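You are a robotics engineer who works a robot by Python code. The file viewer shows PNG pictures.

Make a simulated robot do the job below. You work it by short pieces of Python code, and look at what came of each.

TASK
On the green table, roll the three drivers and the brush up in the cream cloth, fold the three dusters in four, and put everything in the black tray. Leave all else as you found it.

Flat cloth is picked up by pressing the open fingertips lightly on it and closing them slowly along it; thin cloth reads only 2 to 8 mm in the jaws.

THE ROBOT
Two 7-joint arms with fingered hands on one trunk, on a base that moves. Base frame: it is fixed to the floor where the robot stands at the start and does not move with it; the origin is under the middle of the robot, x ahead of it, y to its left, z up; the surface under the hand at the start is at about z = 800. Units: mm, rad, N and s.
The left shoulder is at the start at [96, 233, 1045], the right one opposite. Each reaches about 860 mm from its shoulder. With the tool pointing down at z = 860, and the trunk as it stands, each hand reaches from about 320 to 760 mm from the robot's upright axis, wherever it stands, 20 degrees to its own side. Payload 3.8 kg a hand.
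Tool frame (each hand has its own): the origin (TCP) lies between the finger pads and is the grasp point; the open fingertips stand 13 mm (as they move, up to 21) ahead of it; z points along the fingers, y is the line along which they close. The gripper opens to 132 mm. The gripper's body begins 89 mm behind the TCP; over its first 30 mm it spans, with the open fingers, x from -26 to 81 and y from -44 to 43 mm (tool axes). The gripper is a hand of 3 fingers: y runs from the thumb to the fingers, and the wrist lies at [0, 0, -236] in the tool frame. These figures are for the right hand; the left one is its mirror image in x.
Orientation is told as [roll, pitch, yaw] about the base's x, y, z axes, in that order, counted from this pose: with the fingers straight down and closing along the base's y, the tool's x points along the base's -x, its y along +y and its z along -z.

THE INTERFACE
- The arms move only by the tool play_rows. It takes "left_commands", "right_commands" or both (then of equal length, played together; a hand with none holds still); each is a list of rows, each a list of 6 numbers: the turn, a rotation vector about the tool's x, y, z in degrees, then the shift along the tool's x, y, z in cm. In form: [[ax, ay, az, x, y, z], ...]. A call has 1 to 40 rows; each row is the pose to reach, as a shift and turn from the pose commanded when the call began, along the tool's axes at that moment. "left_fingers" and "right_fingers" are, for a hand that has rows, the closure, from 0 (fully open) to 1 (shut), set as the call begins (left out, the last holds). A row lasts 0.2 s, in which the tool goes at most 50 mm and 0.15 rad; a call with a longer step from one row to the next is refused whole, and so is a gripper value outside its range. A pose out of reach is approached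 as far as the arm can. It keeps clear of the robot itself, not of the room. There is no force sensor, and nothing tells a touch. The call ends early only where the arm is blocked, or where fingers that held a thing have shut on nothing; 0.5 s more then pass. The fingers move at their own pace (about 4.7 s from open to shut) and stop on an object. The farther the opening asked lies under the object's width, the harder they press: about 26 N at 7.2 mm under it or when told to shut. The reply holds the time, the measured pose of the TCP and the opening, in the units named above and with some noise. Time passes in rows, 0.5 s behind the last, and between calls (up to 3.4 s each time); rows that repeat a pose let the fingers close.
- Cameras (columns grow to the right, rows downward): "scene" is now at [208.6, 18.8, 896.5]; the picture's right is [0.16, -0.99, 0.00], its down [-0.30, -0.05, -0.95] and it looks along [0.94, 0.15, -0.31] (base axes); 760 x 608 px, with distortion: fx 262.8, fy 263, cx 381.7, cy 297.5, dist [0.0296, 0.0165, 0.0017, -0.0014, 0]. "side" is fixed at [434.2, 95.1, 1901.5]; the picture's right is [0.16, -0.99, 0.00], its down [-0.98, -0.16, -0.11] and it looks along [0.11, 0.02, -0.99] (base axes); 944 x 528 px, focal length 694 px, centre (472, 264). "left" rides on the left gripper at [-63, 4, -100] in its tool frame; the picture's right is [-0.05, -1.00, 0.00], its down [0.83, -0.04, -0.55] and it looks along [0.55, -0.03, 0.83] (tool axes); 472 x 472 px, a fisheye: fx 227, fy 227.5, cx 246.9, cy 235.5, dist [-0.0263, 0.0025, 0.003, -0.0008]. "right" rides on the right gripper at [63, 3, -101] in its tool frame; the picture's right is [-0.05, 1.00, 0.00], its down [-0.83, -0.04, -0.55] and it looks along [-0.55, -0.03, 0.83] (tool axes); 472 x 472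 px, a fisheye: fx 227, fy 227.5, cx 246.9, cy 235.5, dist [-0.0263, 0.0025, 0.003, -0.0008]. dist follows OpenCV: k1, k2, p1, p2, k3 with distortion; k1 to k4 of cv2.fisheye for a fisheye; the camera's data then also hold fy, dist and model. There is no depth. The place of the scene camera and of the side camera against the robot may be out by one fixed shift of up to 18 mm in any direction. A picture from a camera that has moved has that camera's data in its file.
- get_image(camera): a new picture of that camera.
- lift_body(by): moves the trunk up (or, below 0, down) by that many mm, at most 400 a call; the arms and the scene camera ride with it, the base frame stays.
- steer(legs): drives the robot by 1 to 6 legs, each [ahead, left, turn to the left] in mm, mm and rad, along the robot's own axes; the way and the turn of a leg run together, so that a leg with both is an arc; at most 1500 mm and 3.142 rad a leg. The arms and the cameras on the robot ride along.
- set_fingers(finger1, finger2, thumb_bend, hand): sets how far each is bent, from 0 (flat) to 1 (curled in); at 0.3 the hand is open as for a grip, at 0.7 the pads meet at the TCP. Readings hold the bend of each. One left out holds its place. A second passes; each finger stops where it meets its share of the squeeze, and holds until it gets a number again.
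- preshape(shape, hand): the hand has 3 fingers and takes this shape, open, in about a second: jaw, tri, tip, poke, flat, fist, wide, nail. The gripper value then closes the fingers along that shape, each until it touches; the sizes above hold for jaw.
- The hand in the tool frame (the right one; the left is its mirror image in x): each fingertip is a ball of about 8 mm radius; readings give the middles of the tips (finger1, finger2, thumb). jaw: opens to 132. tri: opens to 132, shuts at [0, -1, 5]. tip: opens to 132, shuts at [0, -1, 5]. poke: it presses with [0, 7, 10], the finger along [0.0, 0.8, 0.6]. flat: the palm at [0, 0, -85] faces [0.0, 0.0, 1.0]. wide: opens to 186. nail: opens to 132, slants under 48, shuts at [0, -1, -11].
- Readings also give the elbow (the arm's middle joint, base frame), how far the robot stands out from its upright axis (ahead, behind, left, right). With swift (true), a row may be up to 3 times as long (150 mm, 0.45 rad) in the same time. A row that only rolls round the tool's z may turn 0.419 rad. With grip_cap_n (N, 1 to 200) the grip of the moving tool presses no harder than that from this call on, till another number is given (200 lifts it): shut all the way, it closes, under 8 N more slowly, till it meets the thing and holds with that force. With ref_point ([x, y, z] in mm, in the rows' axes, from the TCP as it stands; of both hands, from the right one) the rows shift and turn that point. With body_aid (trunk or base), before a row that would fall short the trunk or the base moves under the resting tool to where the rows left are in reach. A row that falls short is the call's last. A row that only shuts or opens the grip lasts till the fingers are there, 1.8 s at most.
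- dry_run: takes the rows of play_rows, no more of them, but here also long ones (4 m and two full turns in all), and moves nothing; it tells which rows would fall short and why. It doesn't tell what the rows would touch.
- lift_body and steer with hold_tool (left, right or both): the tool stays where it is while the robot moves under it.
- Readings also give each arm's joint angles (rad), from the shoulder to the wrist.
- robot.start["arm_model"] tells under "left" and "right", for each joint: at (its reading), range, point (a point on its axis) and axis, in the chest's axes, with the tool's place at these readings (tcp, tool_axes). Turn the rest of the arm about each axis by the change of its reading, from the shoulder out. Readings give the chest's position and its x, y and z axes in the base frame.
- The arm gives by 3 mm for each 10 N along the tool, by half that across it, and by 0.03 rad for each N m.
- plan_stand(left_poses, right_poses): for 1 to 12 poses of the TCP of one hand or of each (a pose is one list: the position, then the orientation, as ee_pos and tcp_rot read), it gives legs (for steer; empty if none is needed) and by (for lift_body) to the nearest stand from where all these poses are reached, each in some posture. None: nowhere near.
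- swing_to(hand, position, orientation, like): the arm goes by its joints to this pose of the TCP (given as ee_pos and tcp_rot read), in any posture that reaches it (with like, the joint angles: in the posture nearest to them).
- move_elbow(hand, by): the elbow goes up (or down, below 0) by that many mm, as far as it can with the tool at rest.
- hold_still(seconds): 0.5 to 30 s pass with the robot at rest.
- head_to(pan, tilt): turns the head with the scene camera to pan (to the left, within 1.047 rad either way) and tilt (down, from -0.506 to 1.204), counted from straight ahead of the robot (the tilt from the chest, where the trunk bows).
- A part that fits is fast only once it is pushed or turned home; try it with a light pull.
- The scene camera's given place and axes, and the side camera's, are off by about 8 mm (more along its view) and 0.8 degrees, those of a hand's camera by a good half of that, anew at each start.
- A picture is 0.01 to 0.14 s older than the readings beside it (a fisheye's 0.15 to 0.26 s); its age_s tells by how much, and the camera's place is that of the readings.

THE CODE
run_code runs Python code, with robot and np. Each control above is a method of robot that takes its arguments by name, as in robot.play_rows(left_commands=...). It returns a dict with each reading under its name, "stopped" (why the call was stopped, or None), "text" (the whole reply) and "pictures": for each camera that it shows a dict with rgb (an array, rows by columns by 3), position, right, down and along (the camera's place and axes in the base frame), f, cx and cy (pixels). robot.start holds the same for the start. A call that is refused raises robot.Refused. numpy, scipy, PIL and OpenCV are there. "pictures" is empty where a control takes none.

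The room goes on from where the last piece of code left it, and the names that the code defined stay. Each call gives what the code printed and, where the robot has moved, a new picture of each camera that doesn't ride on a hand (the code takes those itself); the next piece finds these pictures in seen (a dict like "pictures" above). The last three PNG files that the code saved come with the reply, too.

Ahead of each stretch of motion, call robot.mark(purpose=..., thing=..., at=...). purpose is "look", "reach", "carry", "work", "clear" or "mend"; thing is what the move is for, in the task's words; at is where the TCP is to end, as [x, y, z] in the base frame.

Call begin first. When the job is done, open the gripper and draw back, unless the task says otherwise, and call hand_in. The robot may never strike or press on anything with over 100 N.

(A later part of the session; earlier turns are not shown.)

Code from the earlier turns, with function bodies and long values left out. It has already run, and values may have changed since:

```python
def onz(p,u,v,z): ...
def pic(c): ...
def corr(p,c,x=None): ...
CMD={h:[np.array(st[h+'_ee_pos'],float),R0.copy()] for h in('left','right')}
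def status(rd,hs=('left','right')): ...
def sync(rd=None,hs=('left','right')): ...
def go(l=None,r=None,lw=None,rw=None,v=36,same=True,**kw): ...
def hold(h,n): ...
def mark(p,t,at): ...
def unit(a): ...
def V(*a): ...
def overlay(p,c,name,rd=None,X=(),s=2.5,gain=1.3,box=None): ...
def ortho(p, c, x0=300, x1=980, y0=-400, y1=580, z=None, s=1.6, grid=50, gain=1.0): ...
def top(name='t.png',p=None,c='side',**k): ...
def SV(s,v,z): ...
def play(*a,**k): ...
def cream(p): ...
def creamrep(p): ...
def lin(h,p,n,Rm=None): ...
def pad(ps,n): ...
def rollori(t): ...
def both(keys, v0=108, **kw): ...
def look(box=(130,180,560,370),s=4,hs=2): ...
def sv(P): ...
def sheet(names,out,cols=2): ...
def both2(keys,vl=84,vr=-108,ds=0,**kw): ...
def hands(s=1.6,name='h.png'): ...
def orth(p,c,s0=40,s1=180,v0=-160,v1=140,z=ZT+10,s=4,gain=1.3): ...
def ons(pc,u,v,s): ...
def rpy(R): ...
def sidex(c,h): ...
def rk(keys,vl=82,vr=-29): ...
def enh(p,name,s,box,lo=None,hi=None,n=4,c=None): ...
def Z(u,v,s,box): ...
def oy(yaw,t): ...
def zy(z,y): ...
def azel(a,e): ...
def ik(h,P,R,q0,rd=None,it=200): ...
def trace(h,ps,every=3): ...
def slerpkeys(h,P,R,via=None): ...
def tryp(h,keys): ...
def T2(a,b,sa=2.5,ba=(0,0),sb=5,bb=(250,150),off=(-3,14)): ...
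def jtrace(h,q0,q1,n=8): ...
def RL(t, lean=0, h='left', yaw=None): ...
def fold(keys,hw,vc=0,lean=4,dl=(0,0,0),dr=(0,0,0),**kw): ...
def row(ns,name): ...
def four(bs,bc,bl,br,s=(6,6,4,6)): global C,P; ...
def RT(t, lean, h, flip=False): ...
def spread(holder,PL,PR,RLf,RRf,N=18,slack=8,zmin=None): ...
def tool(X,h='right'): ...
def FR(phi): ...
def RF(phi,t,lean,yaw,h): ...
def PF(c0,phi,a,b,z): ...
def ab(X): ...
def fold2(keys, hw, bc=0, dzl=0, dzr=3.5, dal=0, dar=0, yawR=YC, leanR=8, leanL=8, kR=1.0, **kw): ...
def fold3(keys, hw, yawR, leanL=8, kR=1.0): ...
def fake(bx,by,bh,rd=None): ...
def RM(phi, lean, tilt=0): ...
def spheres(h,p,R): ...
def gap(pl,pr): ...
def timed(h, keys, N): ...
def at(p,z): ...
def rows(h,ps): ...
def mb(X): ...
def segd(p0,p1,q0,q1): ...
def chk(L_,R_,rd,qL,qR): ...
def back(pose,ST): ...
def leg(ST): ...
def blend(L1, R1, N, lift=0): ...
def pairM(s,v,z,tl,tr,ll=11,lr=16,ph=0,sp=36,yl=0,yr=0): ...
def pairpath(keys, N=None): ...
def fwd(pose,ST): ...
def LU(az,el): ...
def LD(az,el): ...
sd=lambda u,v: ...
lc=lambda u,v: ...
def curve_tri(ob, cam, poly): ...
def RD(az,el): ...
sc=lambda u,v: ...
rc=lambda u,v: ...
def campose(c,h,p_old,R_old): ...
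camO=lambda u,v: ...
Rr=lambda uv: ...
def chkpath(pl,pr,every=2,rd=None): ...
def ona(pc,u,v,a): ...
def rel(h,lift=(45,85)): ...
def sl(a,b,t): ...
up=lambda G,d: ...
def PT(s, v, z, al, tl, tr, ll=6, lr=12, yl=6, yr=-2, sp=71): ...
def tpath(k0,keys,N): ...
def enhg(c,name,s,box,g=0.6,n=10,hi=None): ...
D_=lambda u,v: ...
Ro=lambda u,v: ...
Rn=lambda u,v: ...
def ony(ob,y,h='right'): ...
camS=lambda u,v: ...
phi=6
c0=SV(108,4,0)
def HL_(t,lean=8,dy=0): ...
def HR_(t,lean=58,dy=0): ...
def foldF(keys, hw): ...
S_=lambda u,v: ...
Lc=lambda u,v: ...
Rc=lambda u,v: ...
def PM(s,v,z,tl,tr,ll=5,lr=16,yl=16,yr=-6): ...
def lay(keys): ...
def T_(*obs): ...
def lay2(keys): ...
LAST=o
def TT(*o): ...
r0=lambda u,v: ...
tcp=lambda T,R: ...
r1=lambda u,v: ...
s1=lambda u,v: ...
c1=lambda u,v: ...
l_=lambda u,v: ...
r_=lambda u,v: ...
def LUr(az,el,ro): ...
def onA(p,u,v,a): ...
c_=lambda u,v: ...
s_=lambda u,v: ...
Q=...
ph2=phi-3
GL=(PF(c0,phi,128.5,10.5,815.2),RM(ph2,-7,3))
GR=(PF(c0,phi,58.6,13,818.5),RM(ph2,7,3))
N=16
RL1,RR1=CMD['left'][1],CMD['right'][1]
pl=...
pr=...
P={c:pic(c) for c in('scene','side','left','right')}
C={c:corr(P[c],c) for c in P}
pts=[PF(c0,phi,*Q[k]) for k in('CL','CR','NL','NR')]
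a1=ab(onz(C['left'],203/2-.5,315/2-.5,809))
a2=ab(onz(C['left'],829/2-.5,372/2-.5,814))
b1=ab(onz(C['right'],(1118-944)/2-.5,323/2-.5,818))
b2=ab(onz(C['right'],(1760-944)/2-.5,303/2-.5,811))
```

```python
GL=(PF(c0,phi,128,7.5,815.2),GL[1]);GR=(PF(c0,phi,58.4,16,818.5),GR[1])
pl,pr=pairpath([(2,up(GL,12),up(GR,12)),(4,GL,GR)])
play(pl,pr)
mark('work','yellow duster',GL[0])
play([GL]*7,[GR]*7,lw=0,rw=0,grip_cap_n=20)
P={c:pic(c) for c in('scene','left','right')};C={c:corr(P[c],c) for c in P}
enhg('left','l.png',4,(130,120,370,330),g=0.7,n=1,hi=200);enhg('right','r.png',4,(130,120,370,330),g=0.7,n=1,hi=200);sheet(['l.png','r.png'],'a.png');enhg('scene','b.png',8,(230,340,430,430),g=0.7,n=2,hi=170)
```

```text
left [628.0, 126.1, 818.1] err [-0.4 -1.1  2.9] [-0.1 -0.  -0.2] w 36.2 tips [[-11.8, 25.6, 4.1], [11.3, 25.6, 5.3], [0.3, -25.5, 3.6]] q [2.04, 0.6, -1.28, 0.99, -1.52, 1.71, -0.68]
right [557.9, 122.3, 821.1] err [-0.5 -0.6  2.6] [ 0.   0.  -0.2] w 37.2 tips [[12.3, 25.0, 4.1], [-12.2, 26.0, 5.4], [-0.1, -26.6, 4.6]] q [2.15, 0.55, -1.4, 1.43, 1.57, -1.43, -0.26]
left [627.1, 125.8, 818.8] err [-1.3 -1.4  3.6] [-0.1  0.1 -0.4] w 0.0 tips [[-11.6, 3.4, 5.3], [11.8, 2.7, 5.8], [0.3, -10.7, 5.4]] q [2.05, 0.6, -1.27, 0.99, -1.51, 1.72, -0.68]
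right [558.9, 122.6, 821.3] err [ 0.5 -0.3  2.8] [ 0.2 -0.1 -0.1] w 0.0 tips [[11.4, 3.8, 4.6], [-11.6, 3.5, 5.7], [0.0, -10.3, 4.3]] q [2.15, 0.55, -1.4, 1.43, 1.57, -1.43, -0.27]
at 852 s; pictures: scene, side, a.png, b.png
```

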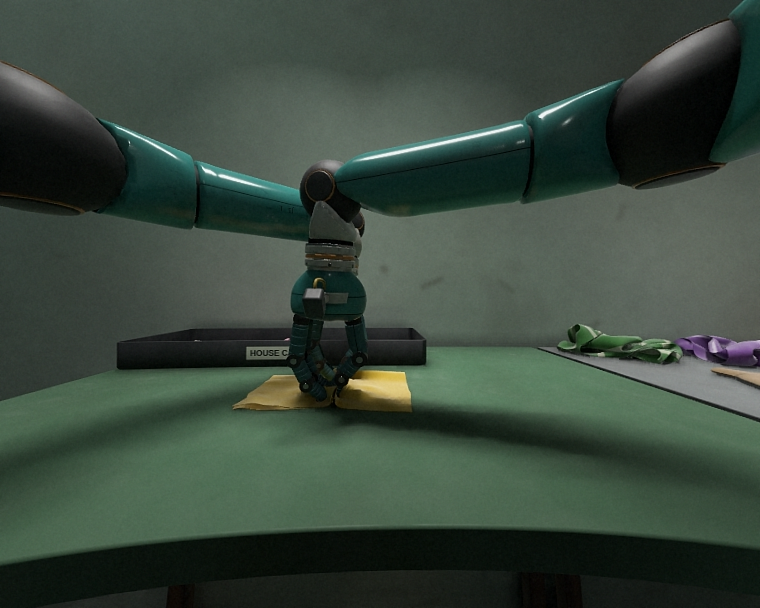

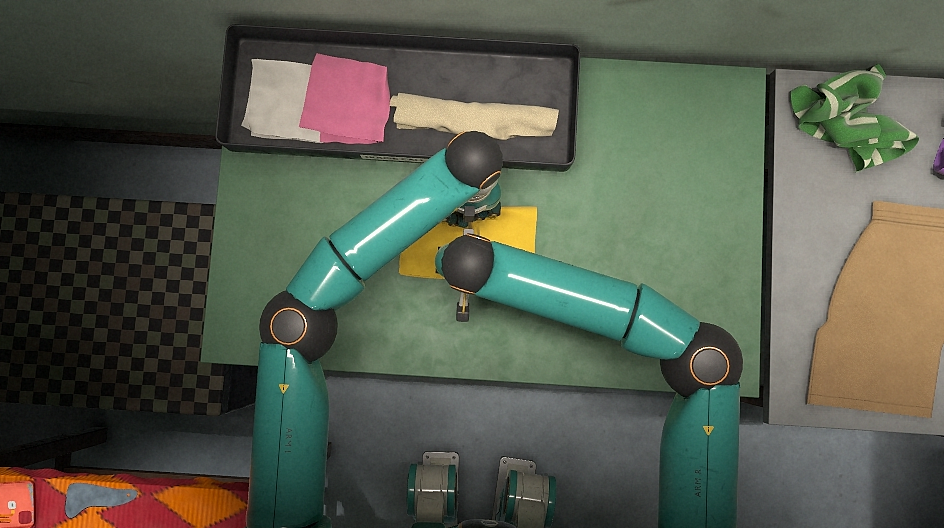

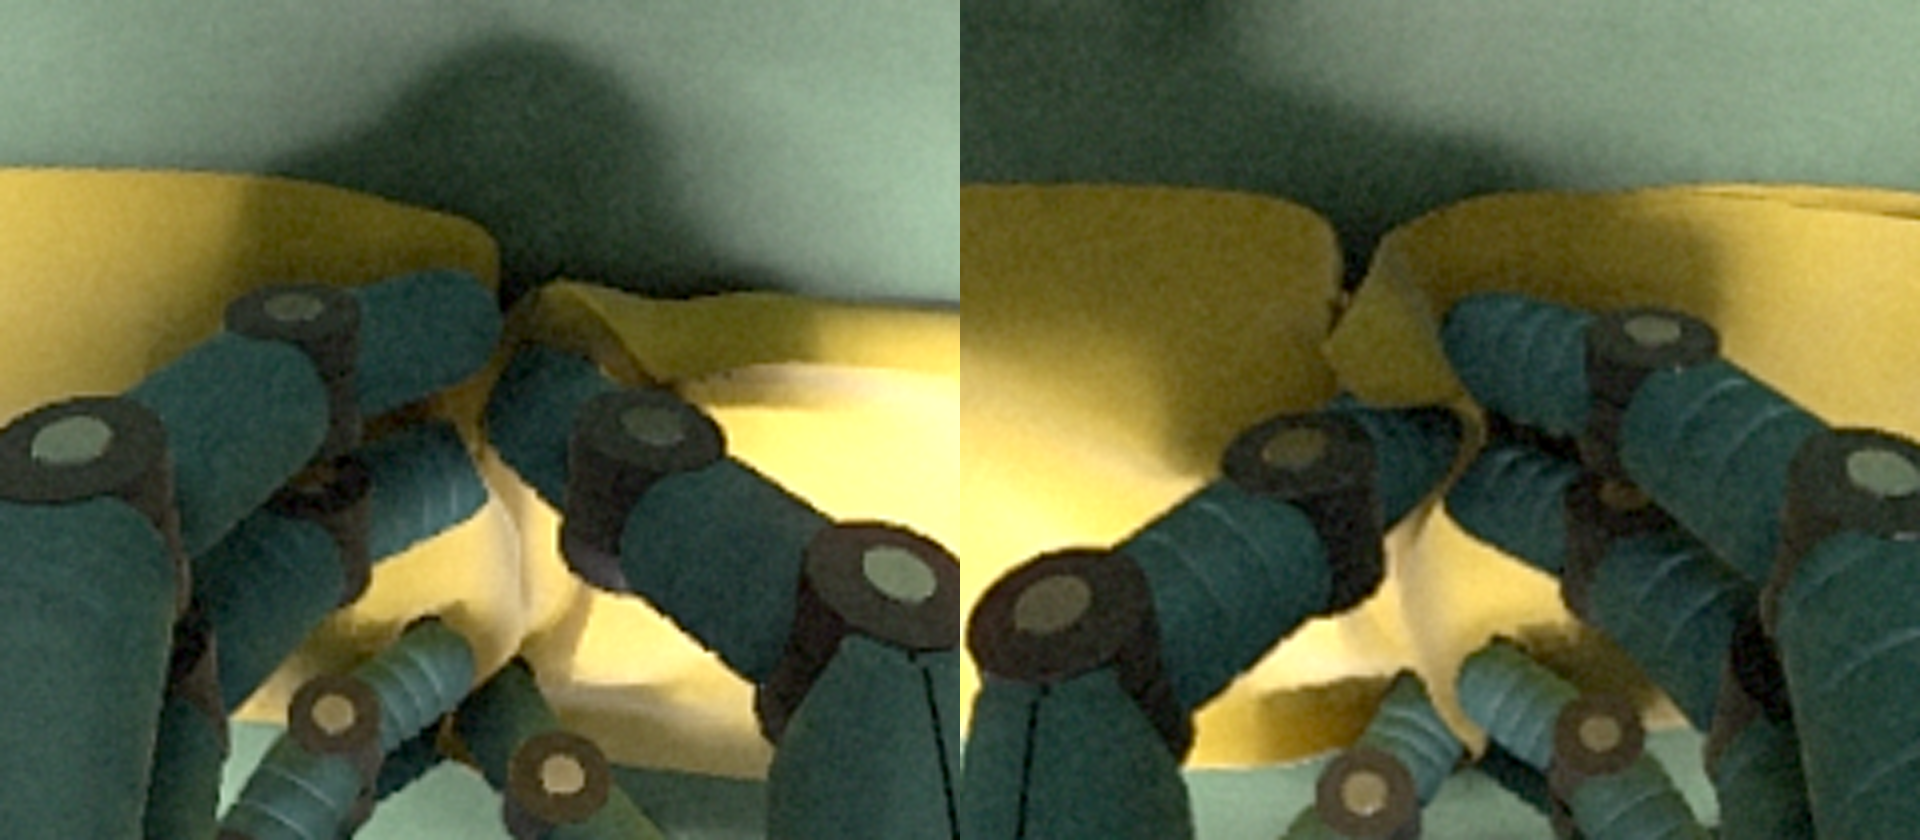

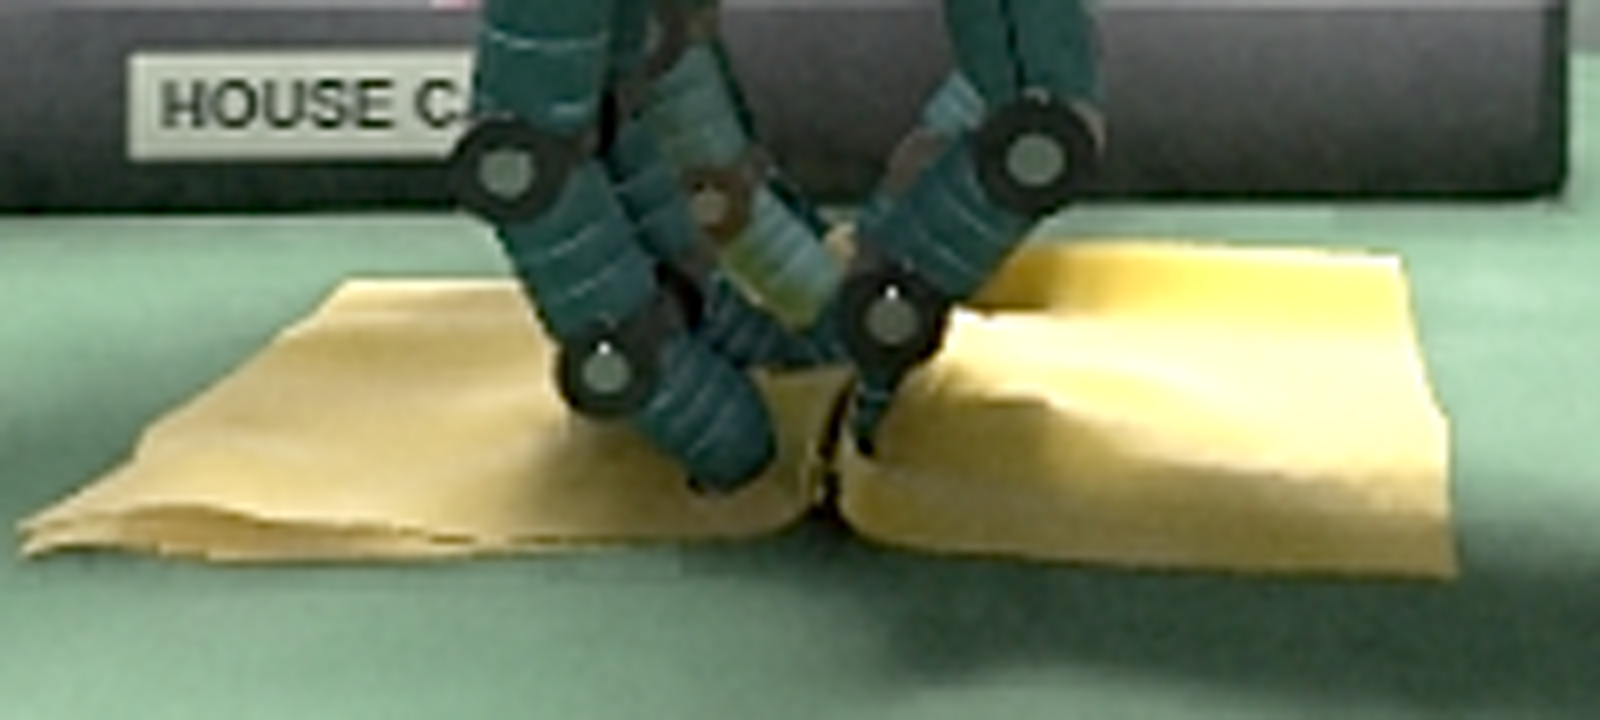

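```python
pl,pr=pairpath([(1.5,up(GL,12),up(GR,12)),(4,up(GL,55),up(GR,55))])
play(pl,pr)
P={c:pic(c) for c in('scene','left','right')};C={c:corr(P[c],c) for c in P}
enhg('left','l.png',4,(130,120,370,330),g=0.7,n=1,hi=200);enhg('right','r.png',4,(130,120,370,330),g=0.7,n=1,hi=200);sheet(['l.png','r.png'],'a.png');enhg('scene','b.png',10,(250,320,410,425),g=0.6,n=2,hi=170)
```

```text
left [627.2, 126.6, 870.5] err [-1.2 -0.6  0.3] [ 0.   0.2 -0.4] w 0.0 tips [[-11.6, 3.4, 5.3], [11.8, 2.7, 5.8], [-0.4, -10.2, 4.0]] q [2.13, 0.61, -1.25, 0.96, -1.48, 1.8, -0.69]
right [558.7, 122.8, 874.0] err [ 0.3 -0.1  0.5] [ 0.2 -0.1 -0. ] w 0.0 tips [[11.4, 3.8, 4.6], [-11.6, 3.5, 5.7], [0.1, -8.4, 4.0]] q [2.23, 0.57, -1.36, 1.41, 1.64, -1.49, -0.29]
at 853 s; pictures: scene, side, a.png, b.png
```

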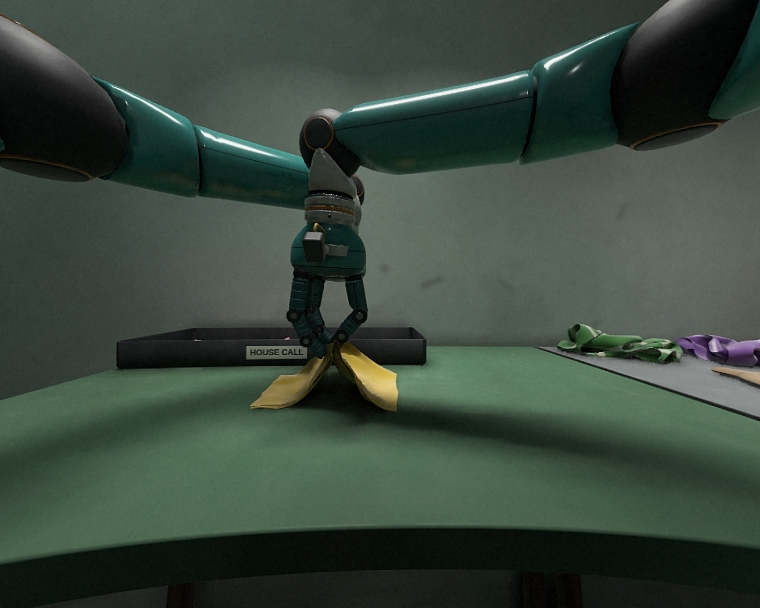

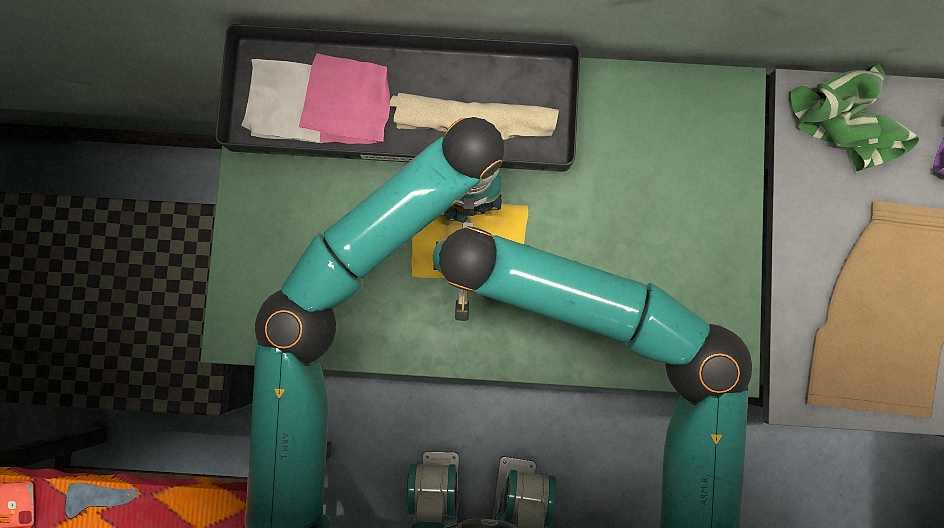

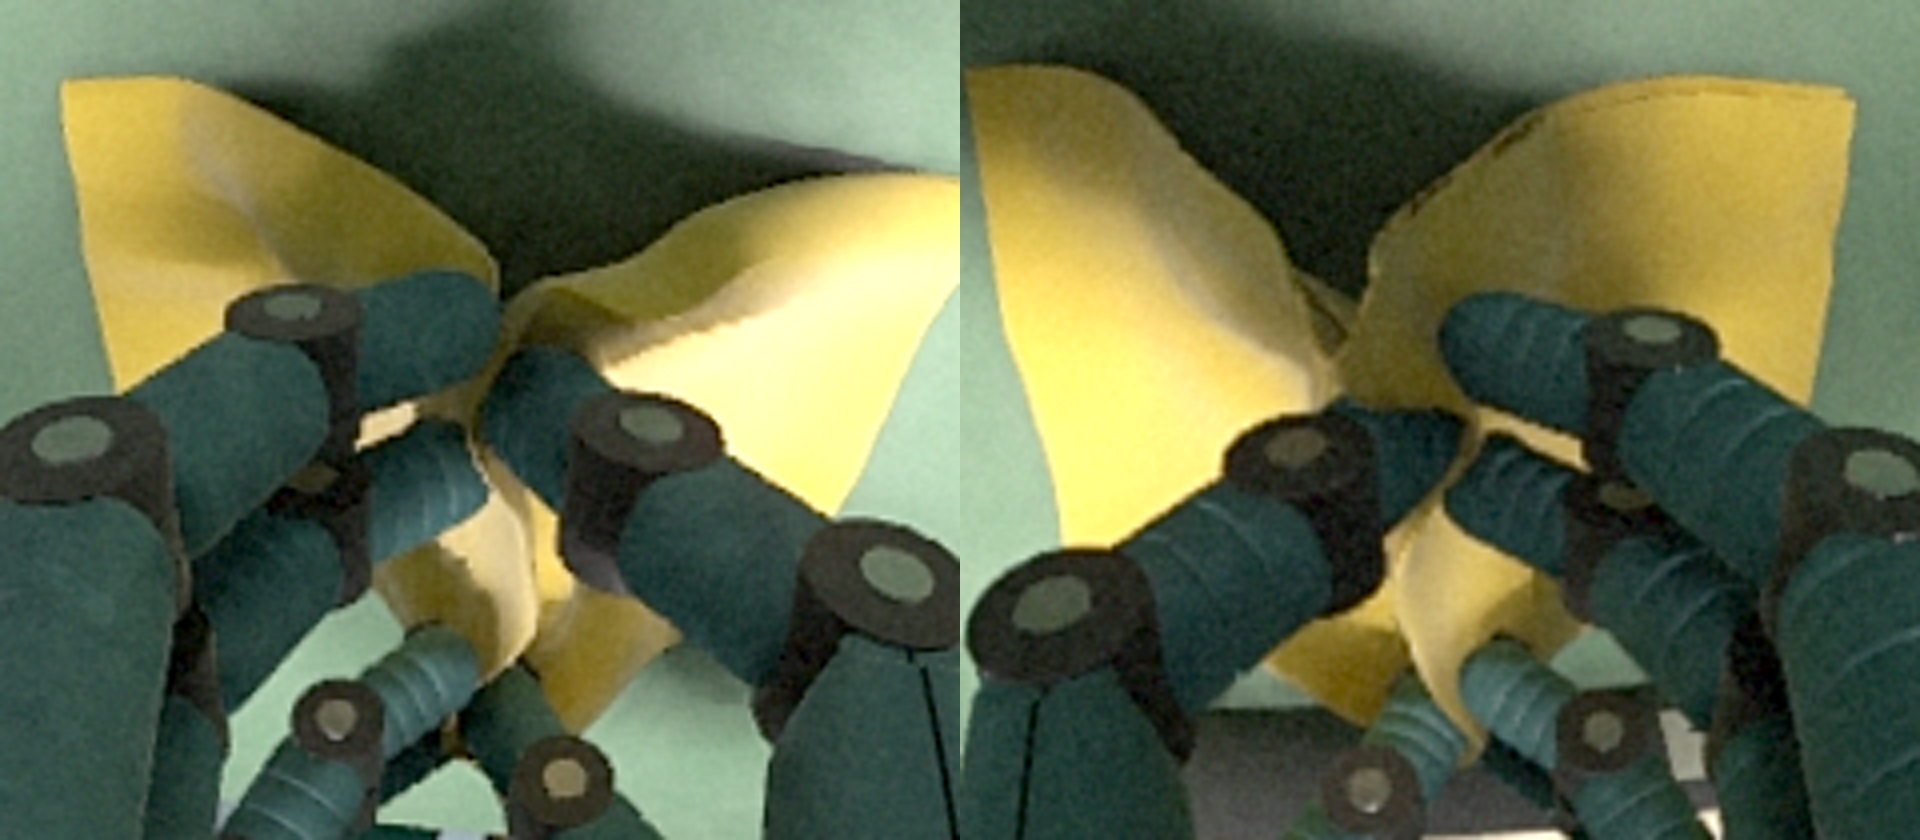

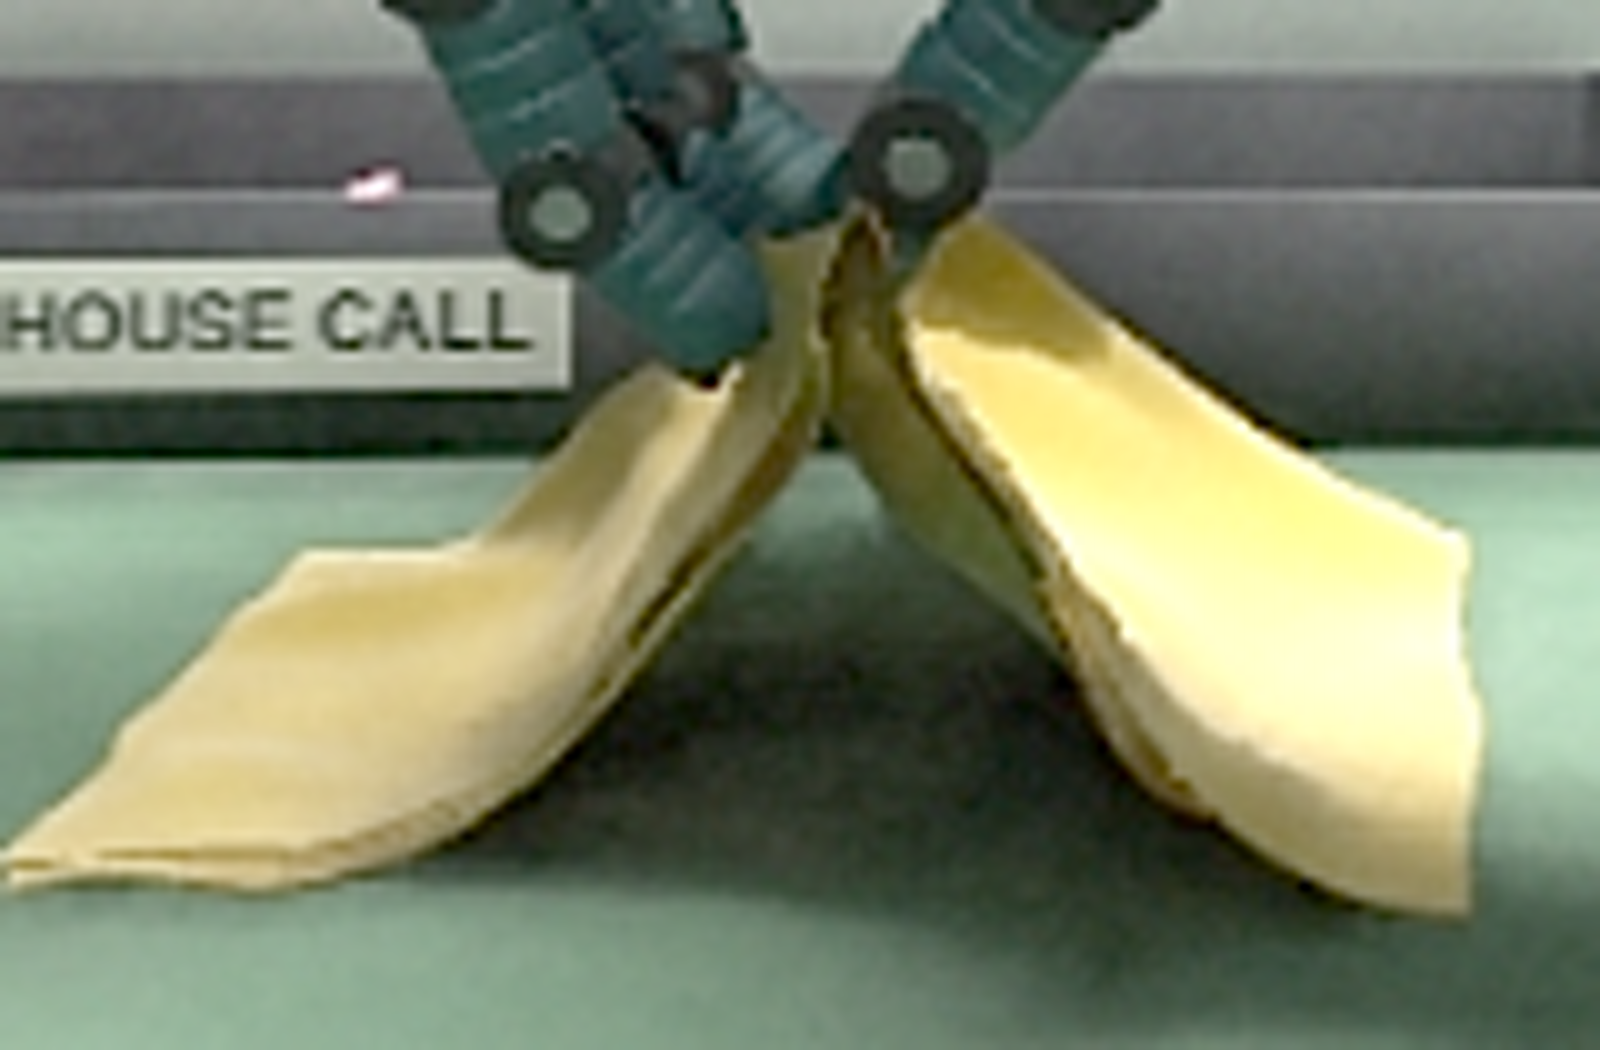

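```python
ST=(130,100,0.11)
a,b=PM(338,296,1002,10,25,ll=6,lr=14,yl=10,yr=-4);a,b=back(a,ST),back(b,ST);print(a[0],b[0],CMD['left'][0],CMD['right'][0])
pl,pr=pairpath([(6,up(GL,155),up(GR,155))])
mark('work','yellow duster',pl[-1][0])
play(pl,pr)
P={c:pic(c) for c in('scene','left','right')};C={c:corr(P[c],c) for c in P}
enhg('left','l.png',5,(160,90,340,300),g=0.7,n=1,hi=200);enhg('right','r.png',5,(160,90,340,300),g=0.7,n=1,hi=200);sheet(['l.png','r.png'],'a.png');enhg('scene','b.png',10,(285,245,385,385),g=0.6,n=2,hi=150)
```

```text
[ 645.1  306.1 1002. ] [ 575.5  302.6 1005.5] [628.4 127.2 870.2] [558.4 122.9 873.5]
left [627.5, 126.9, 970.5] err [-0.9 -0.3  0.3] [ 0.2  0.1 -0.2] w 0.0 tips [[-11.6, 3.4, 5.3], [11.8, 2.7, 5.8], [-0.4, -10.2, 4.0]] q [2.35, 0.59, -1.38, 0.78, -1.31, 1.91, -0.77]
right [558.6, 122.7, 973.8] err [ 0.2 -0.2  0.3] [0.2 0.  0.1] w 0.0 tips [[11.4, 3.8, 4.6], [-11.6, 3.5, 5.7], [0.1, -8.4, 4.0]] q [2.39, 0.57, -1.29, 1.28, 1.76, -1.65, -0.36]
at 856 s; pictures: scene, side, a.png, b.png
```

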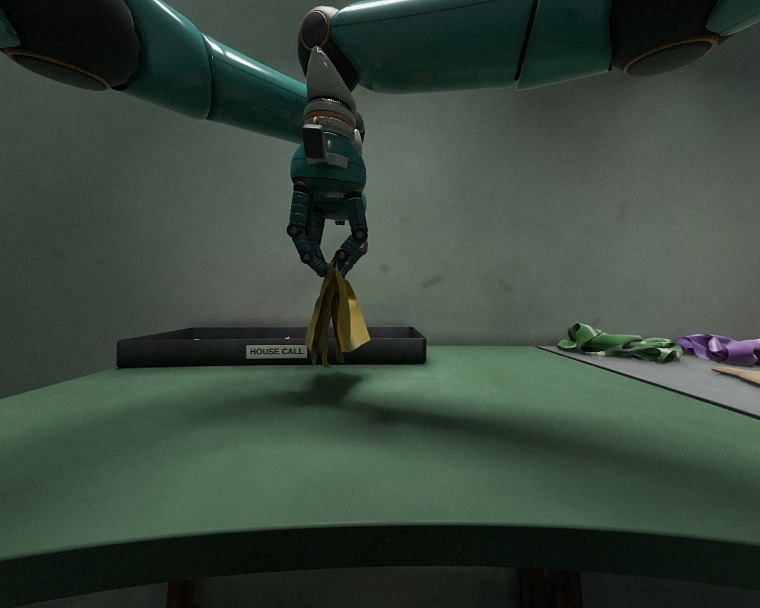

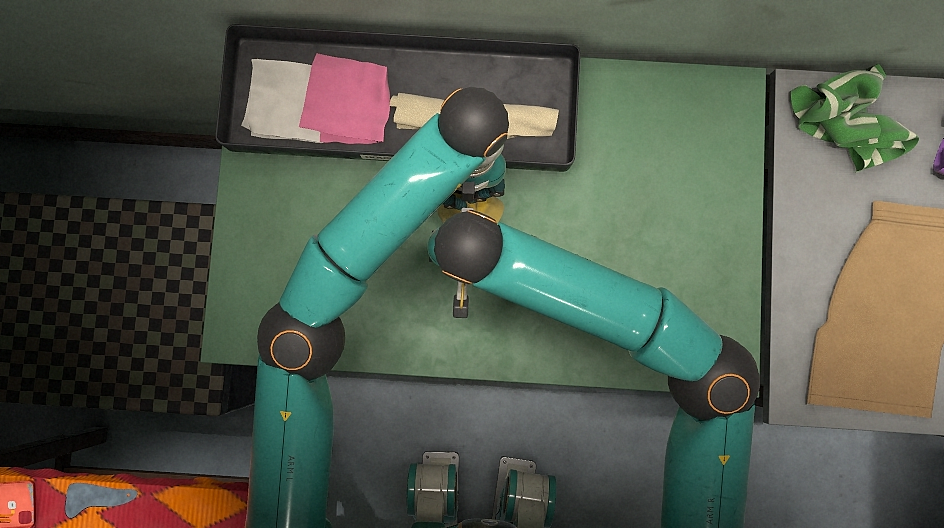

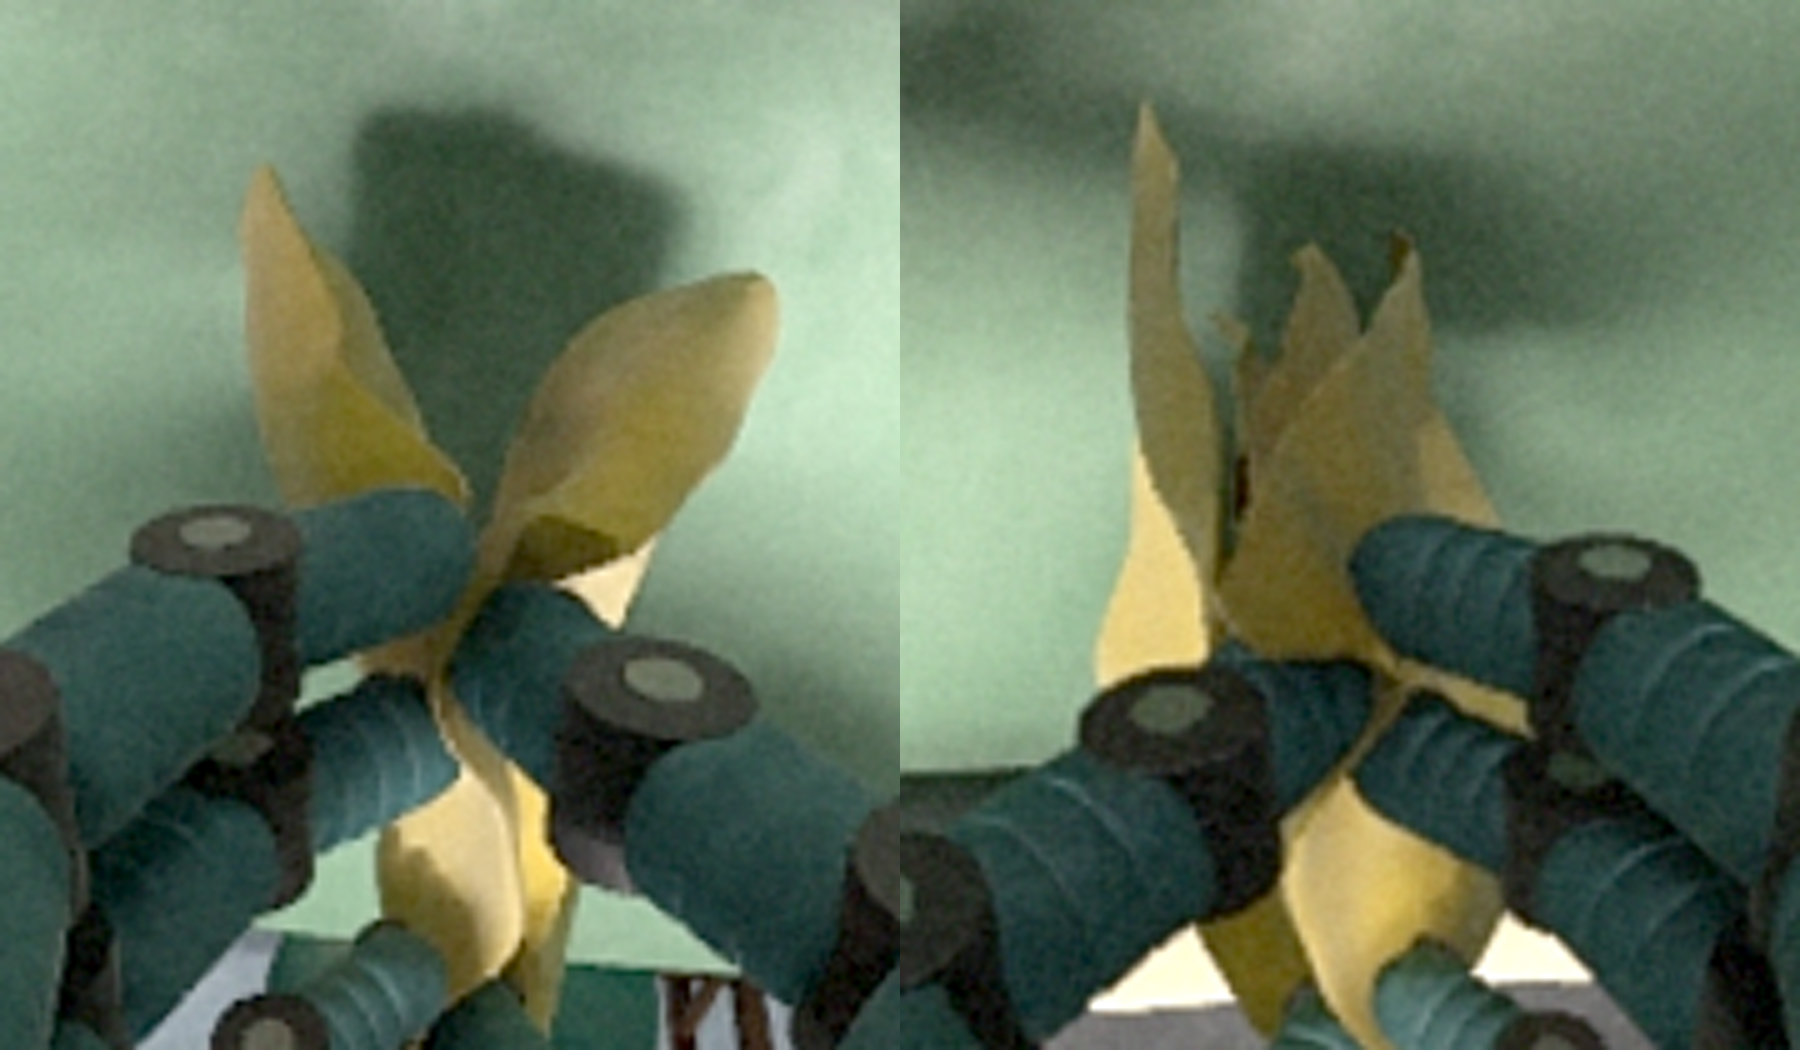

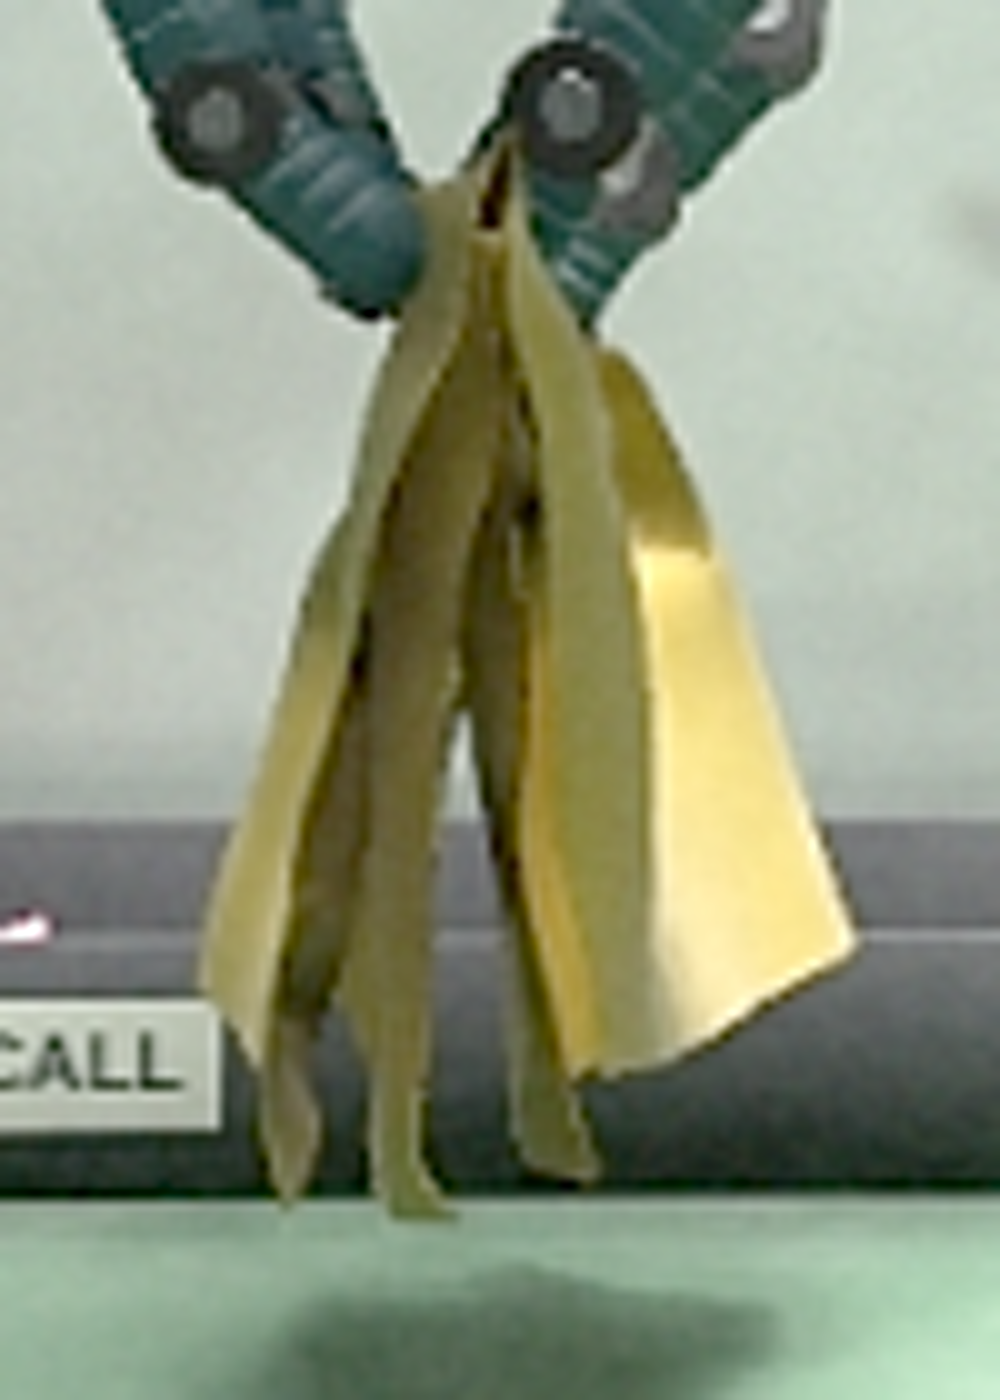

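```python
pl,pr=blend(a,b,8)
chkpath(pl,pr,4);o=play(pl,pr,dry=True)
if 'every row' in o['text']:
    mark('carry','yellow duster',SV(404+35,300,985))
    play(pl,pr)
    o=robot.steer(legs=[leg(ST)]);LAST=o;sync(LAST);print(LAST['robot x, y, heading'],LAST['stopped']);status(LAST)
    print(sv(CMD['left'][0]),sv(CMD['right'][0]))
    P={c:pic(c) for c in('scene','left','right')};C={c:corr(P[c],c) for c in P}
    enhg('left','l.png',5,(160,90,340,300),g=0.7,n=1,hi=200);enhg('right','r.png',5,(160,90,340,300),g=0.7,n=1,hi=200);sheet(['l.png','r.png'],'a.png');enhg('scene','b.png',9,(170,220,300,360),g=0.6,n=2,hi=150)
```

```text
3 d 70 Lq4 1.01 q6 1.86 e 0.000 | Rq4 1.08 e 0.000 | arms 83 hands 7 q7 [-0.8 -0.3] Rq6 -1.49
7 d 70 Lq4 1.13 q6 1.81 e 0.000 | Rq4 0.83 e 0.000 | arms 89 hands 13 q7 [-0.8 -0.2] Rq6 -1.31
every row is in reach
left fingertips at the last pose, as now bent (base frame): [[656.0, 313.0, 1000.0], [633.0, 307.0, 995.0], [648.0, 297.0, 996.0]]
right fingertips at the last pose, as now bent (base frame): [[565.0, 310.0, 1001.0], [589.0, 306.0, 1004.0], [576.0, 296.0, 998.0]]
left [644.0, 305.9, 1002.2] err [-1.1 -0.2  0.2] [ 0.1  0.1 -0.3] w 0.0 tips [[-11.6, 3.4, 5.3], [11.8, 2.7, 5.8], [-0.4, -10.2, 4.0]] q [2.39, 1.02, -1.48, 1.14, -1.46, 1.79, -0.82]
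right [576.3, 302.2, 1004.8] err [ 0.8 -0.4 -0.7] [-0.4 -0.1  0.1] w 0.0 tips [[11.4, 3.8, 4.6], [-11.7, 3.4, 7.3], [0.1, -8.4, 4.0]] q [2.44, 0.21, -1.21, 0.83, 1.65, -1.32, -0.24]
[132.1, 94.9, 0.102] None
left [742.2, 409.5, 1001.8] err [0. 0. 0.] [0. 0. 0.] w 0.0 tips [[-11.6, 3.4, 5.3], [11.8, 2.7, 5.8], [-0.4, -10.2, 4.0]] q [2.39, 1.02, -1.48, 1.14, -1.46, 1.79, -0.82]
right [674.4, 403.9, 1004.7] err [0. 0. 0.] [0. 0. 0.] w 0.0 tips [[11.4, 3.8, 4.6], [-12.2, 2.8, 5.9], [0.1, -8.4, 4.0]] q [2.43, 0.21, -1.2, 0.83, 1.65, -1.32, -0.24]
[ 370.1  297.3 1001.8] [ 302.1  297.1 1004.7]
at 862 s; pictures: scene, side, a.png, b.png
```

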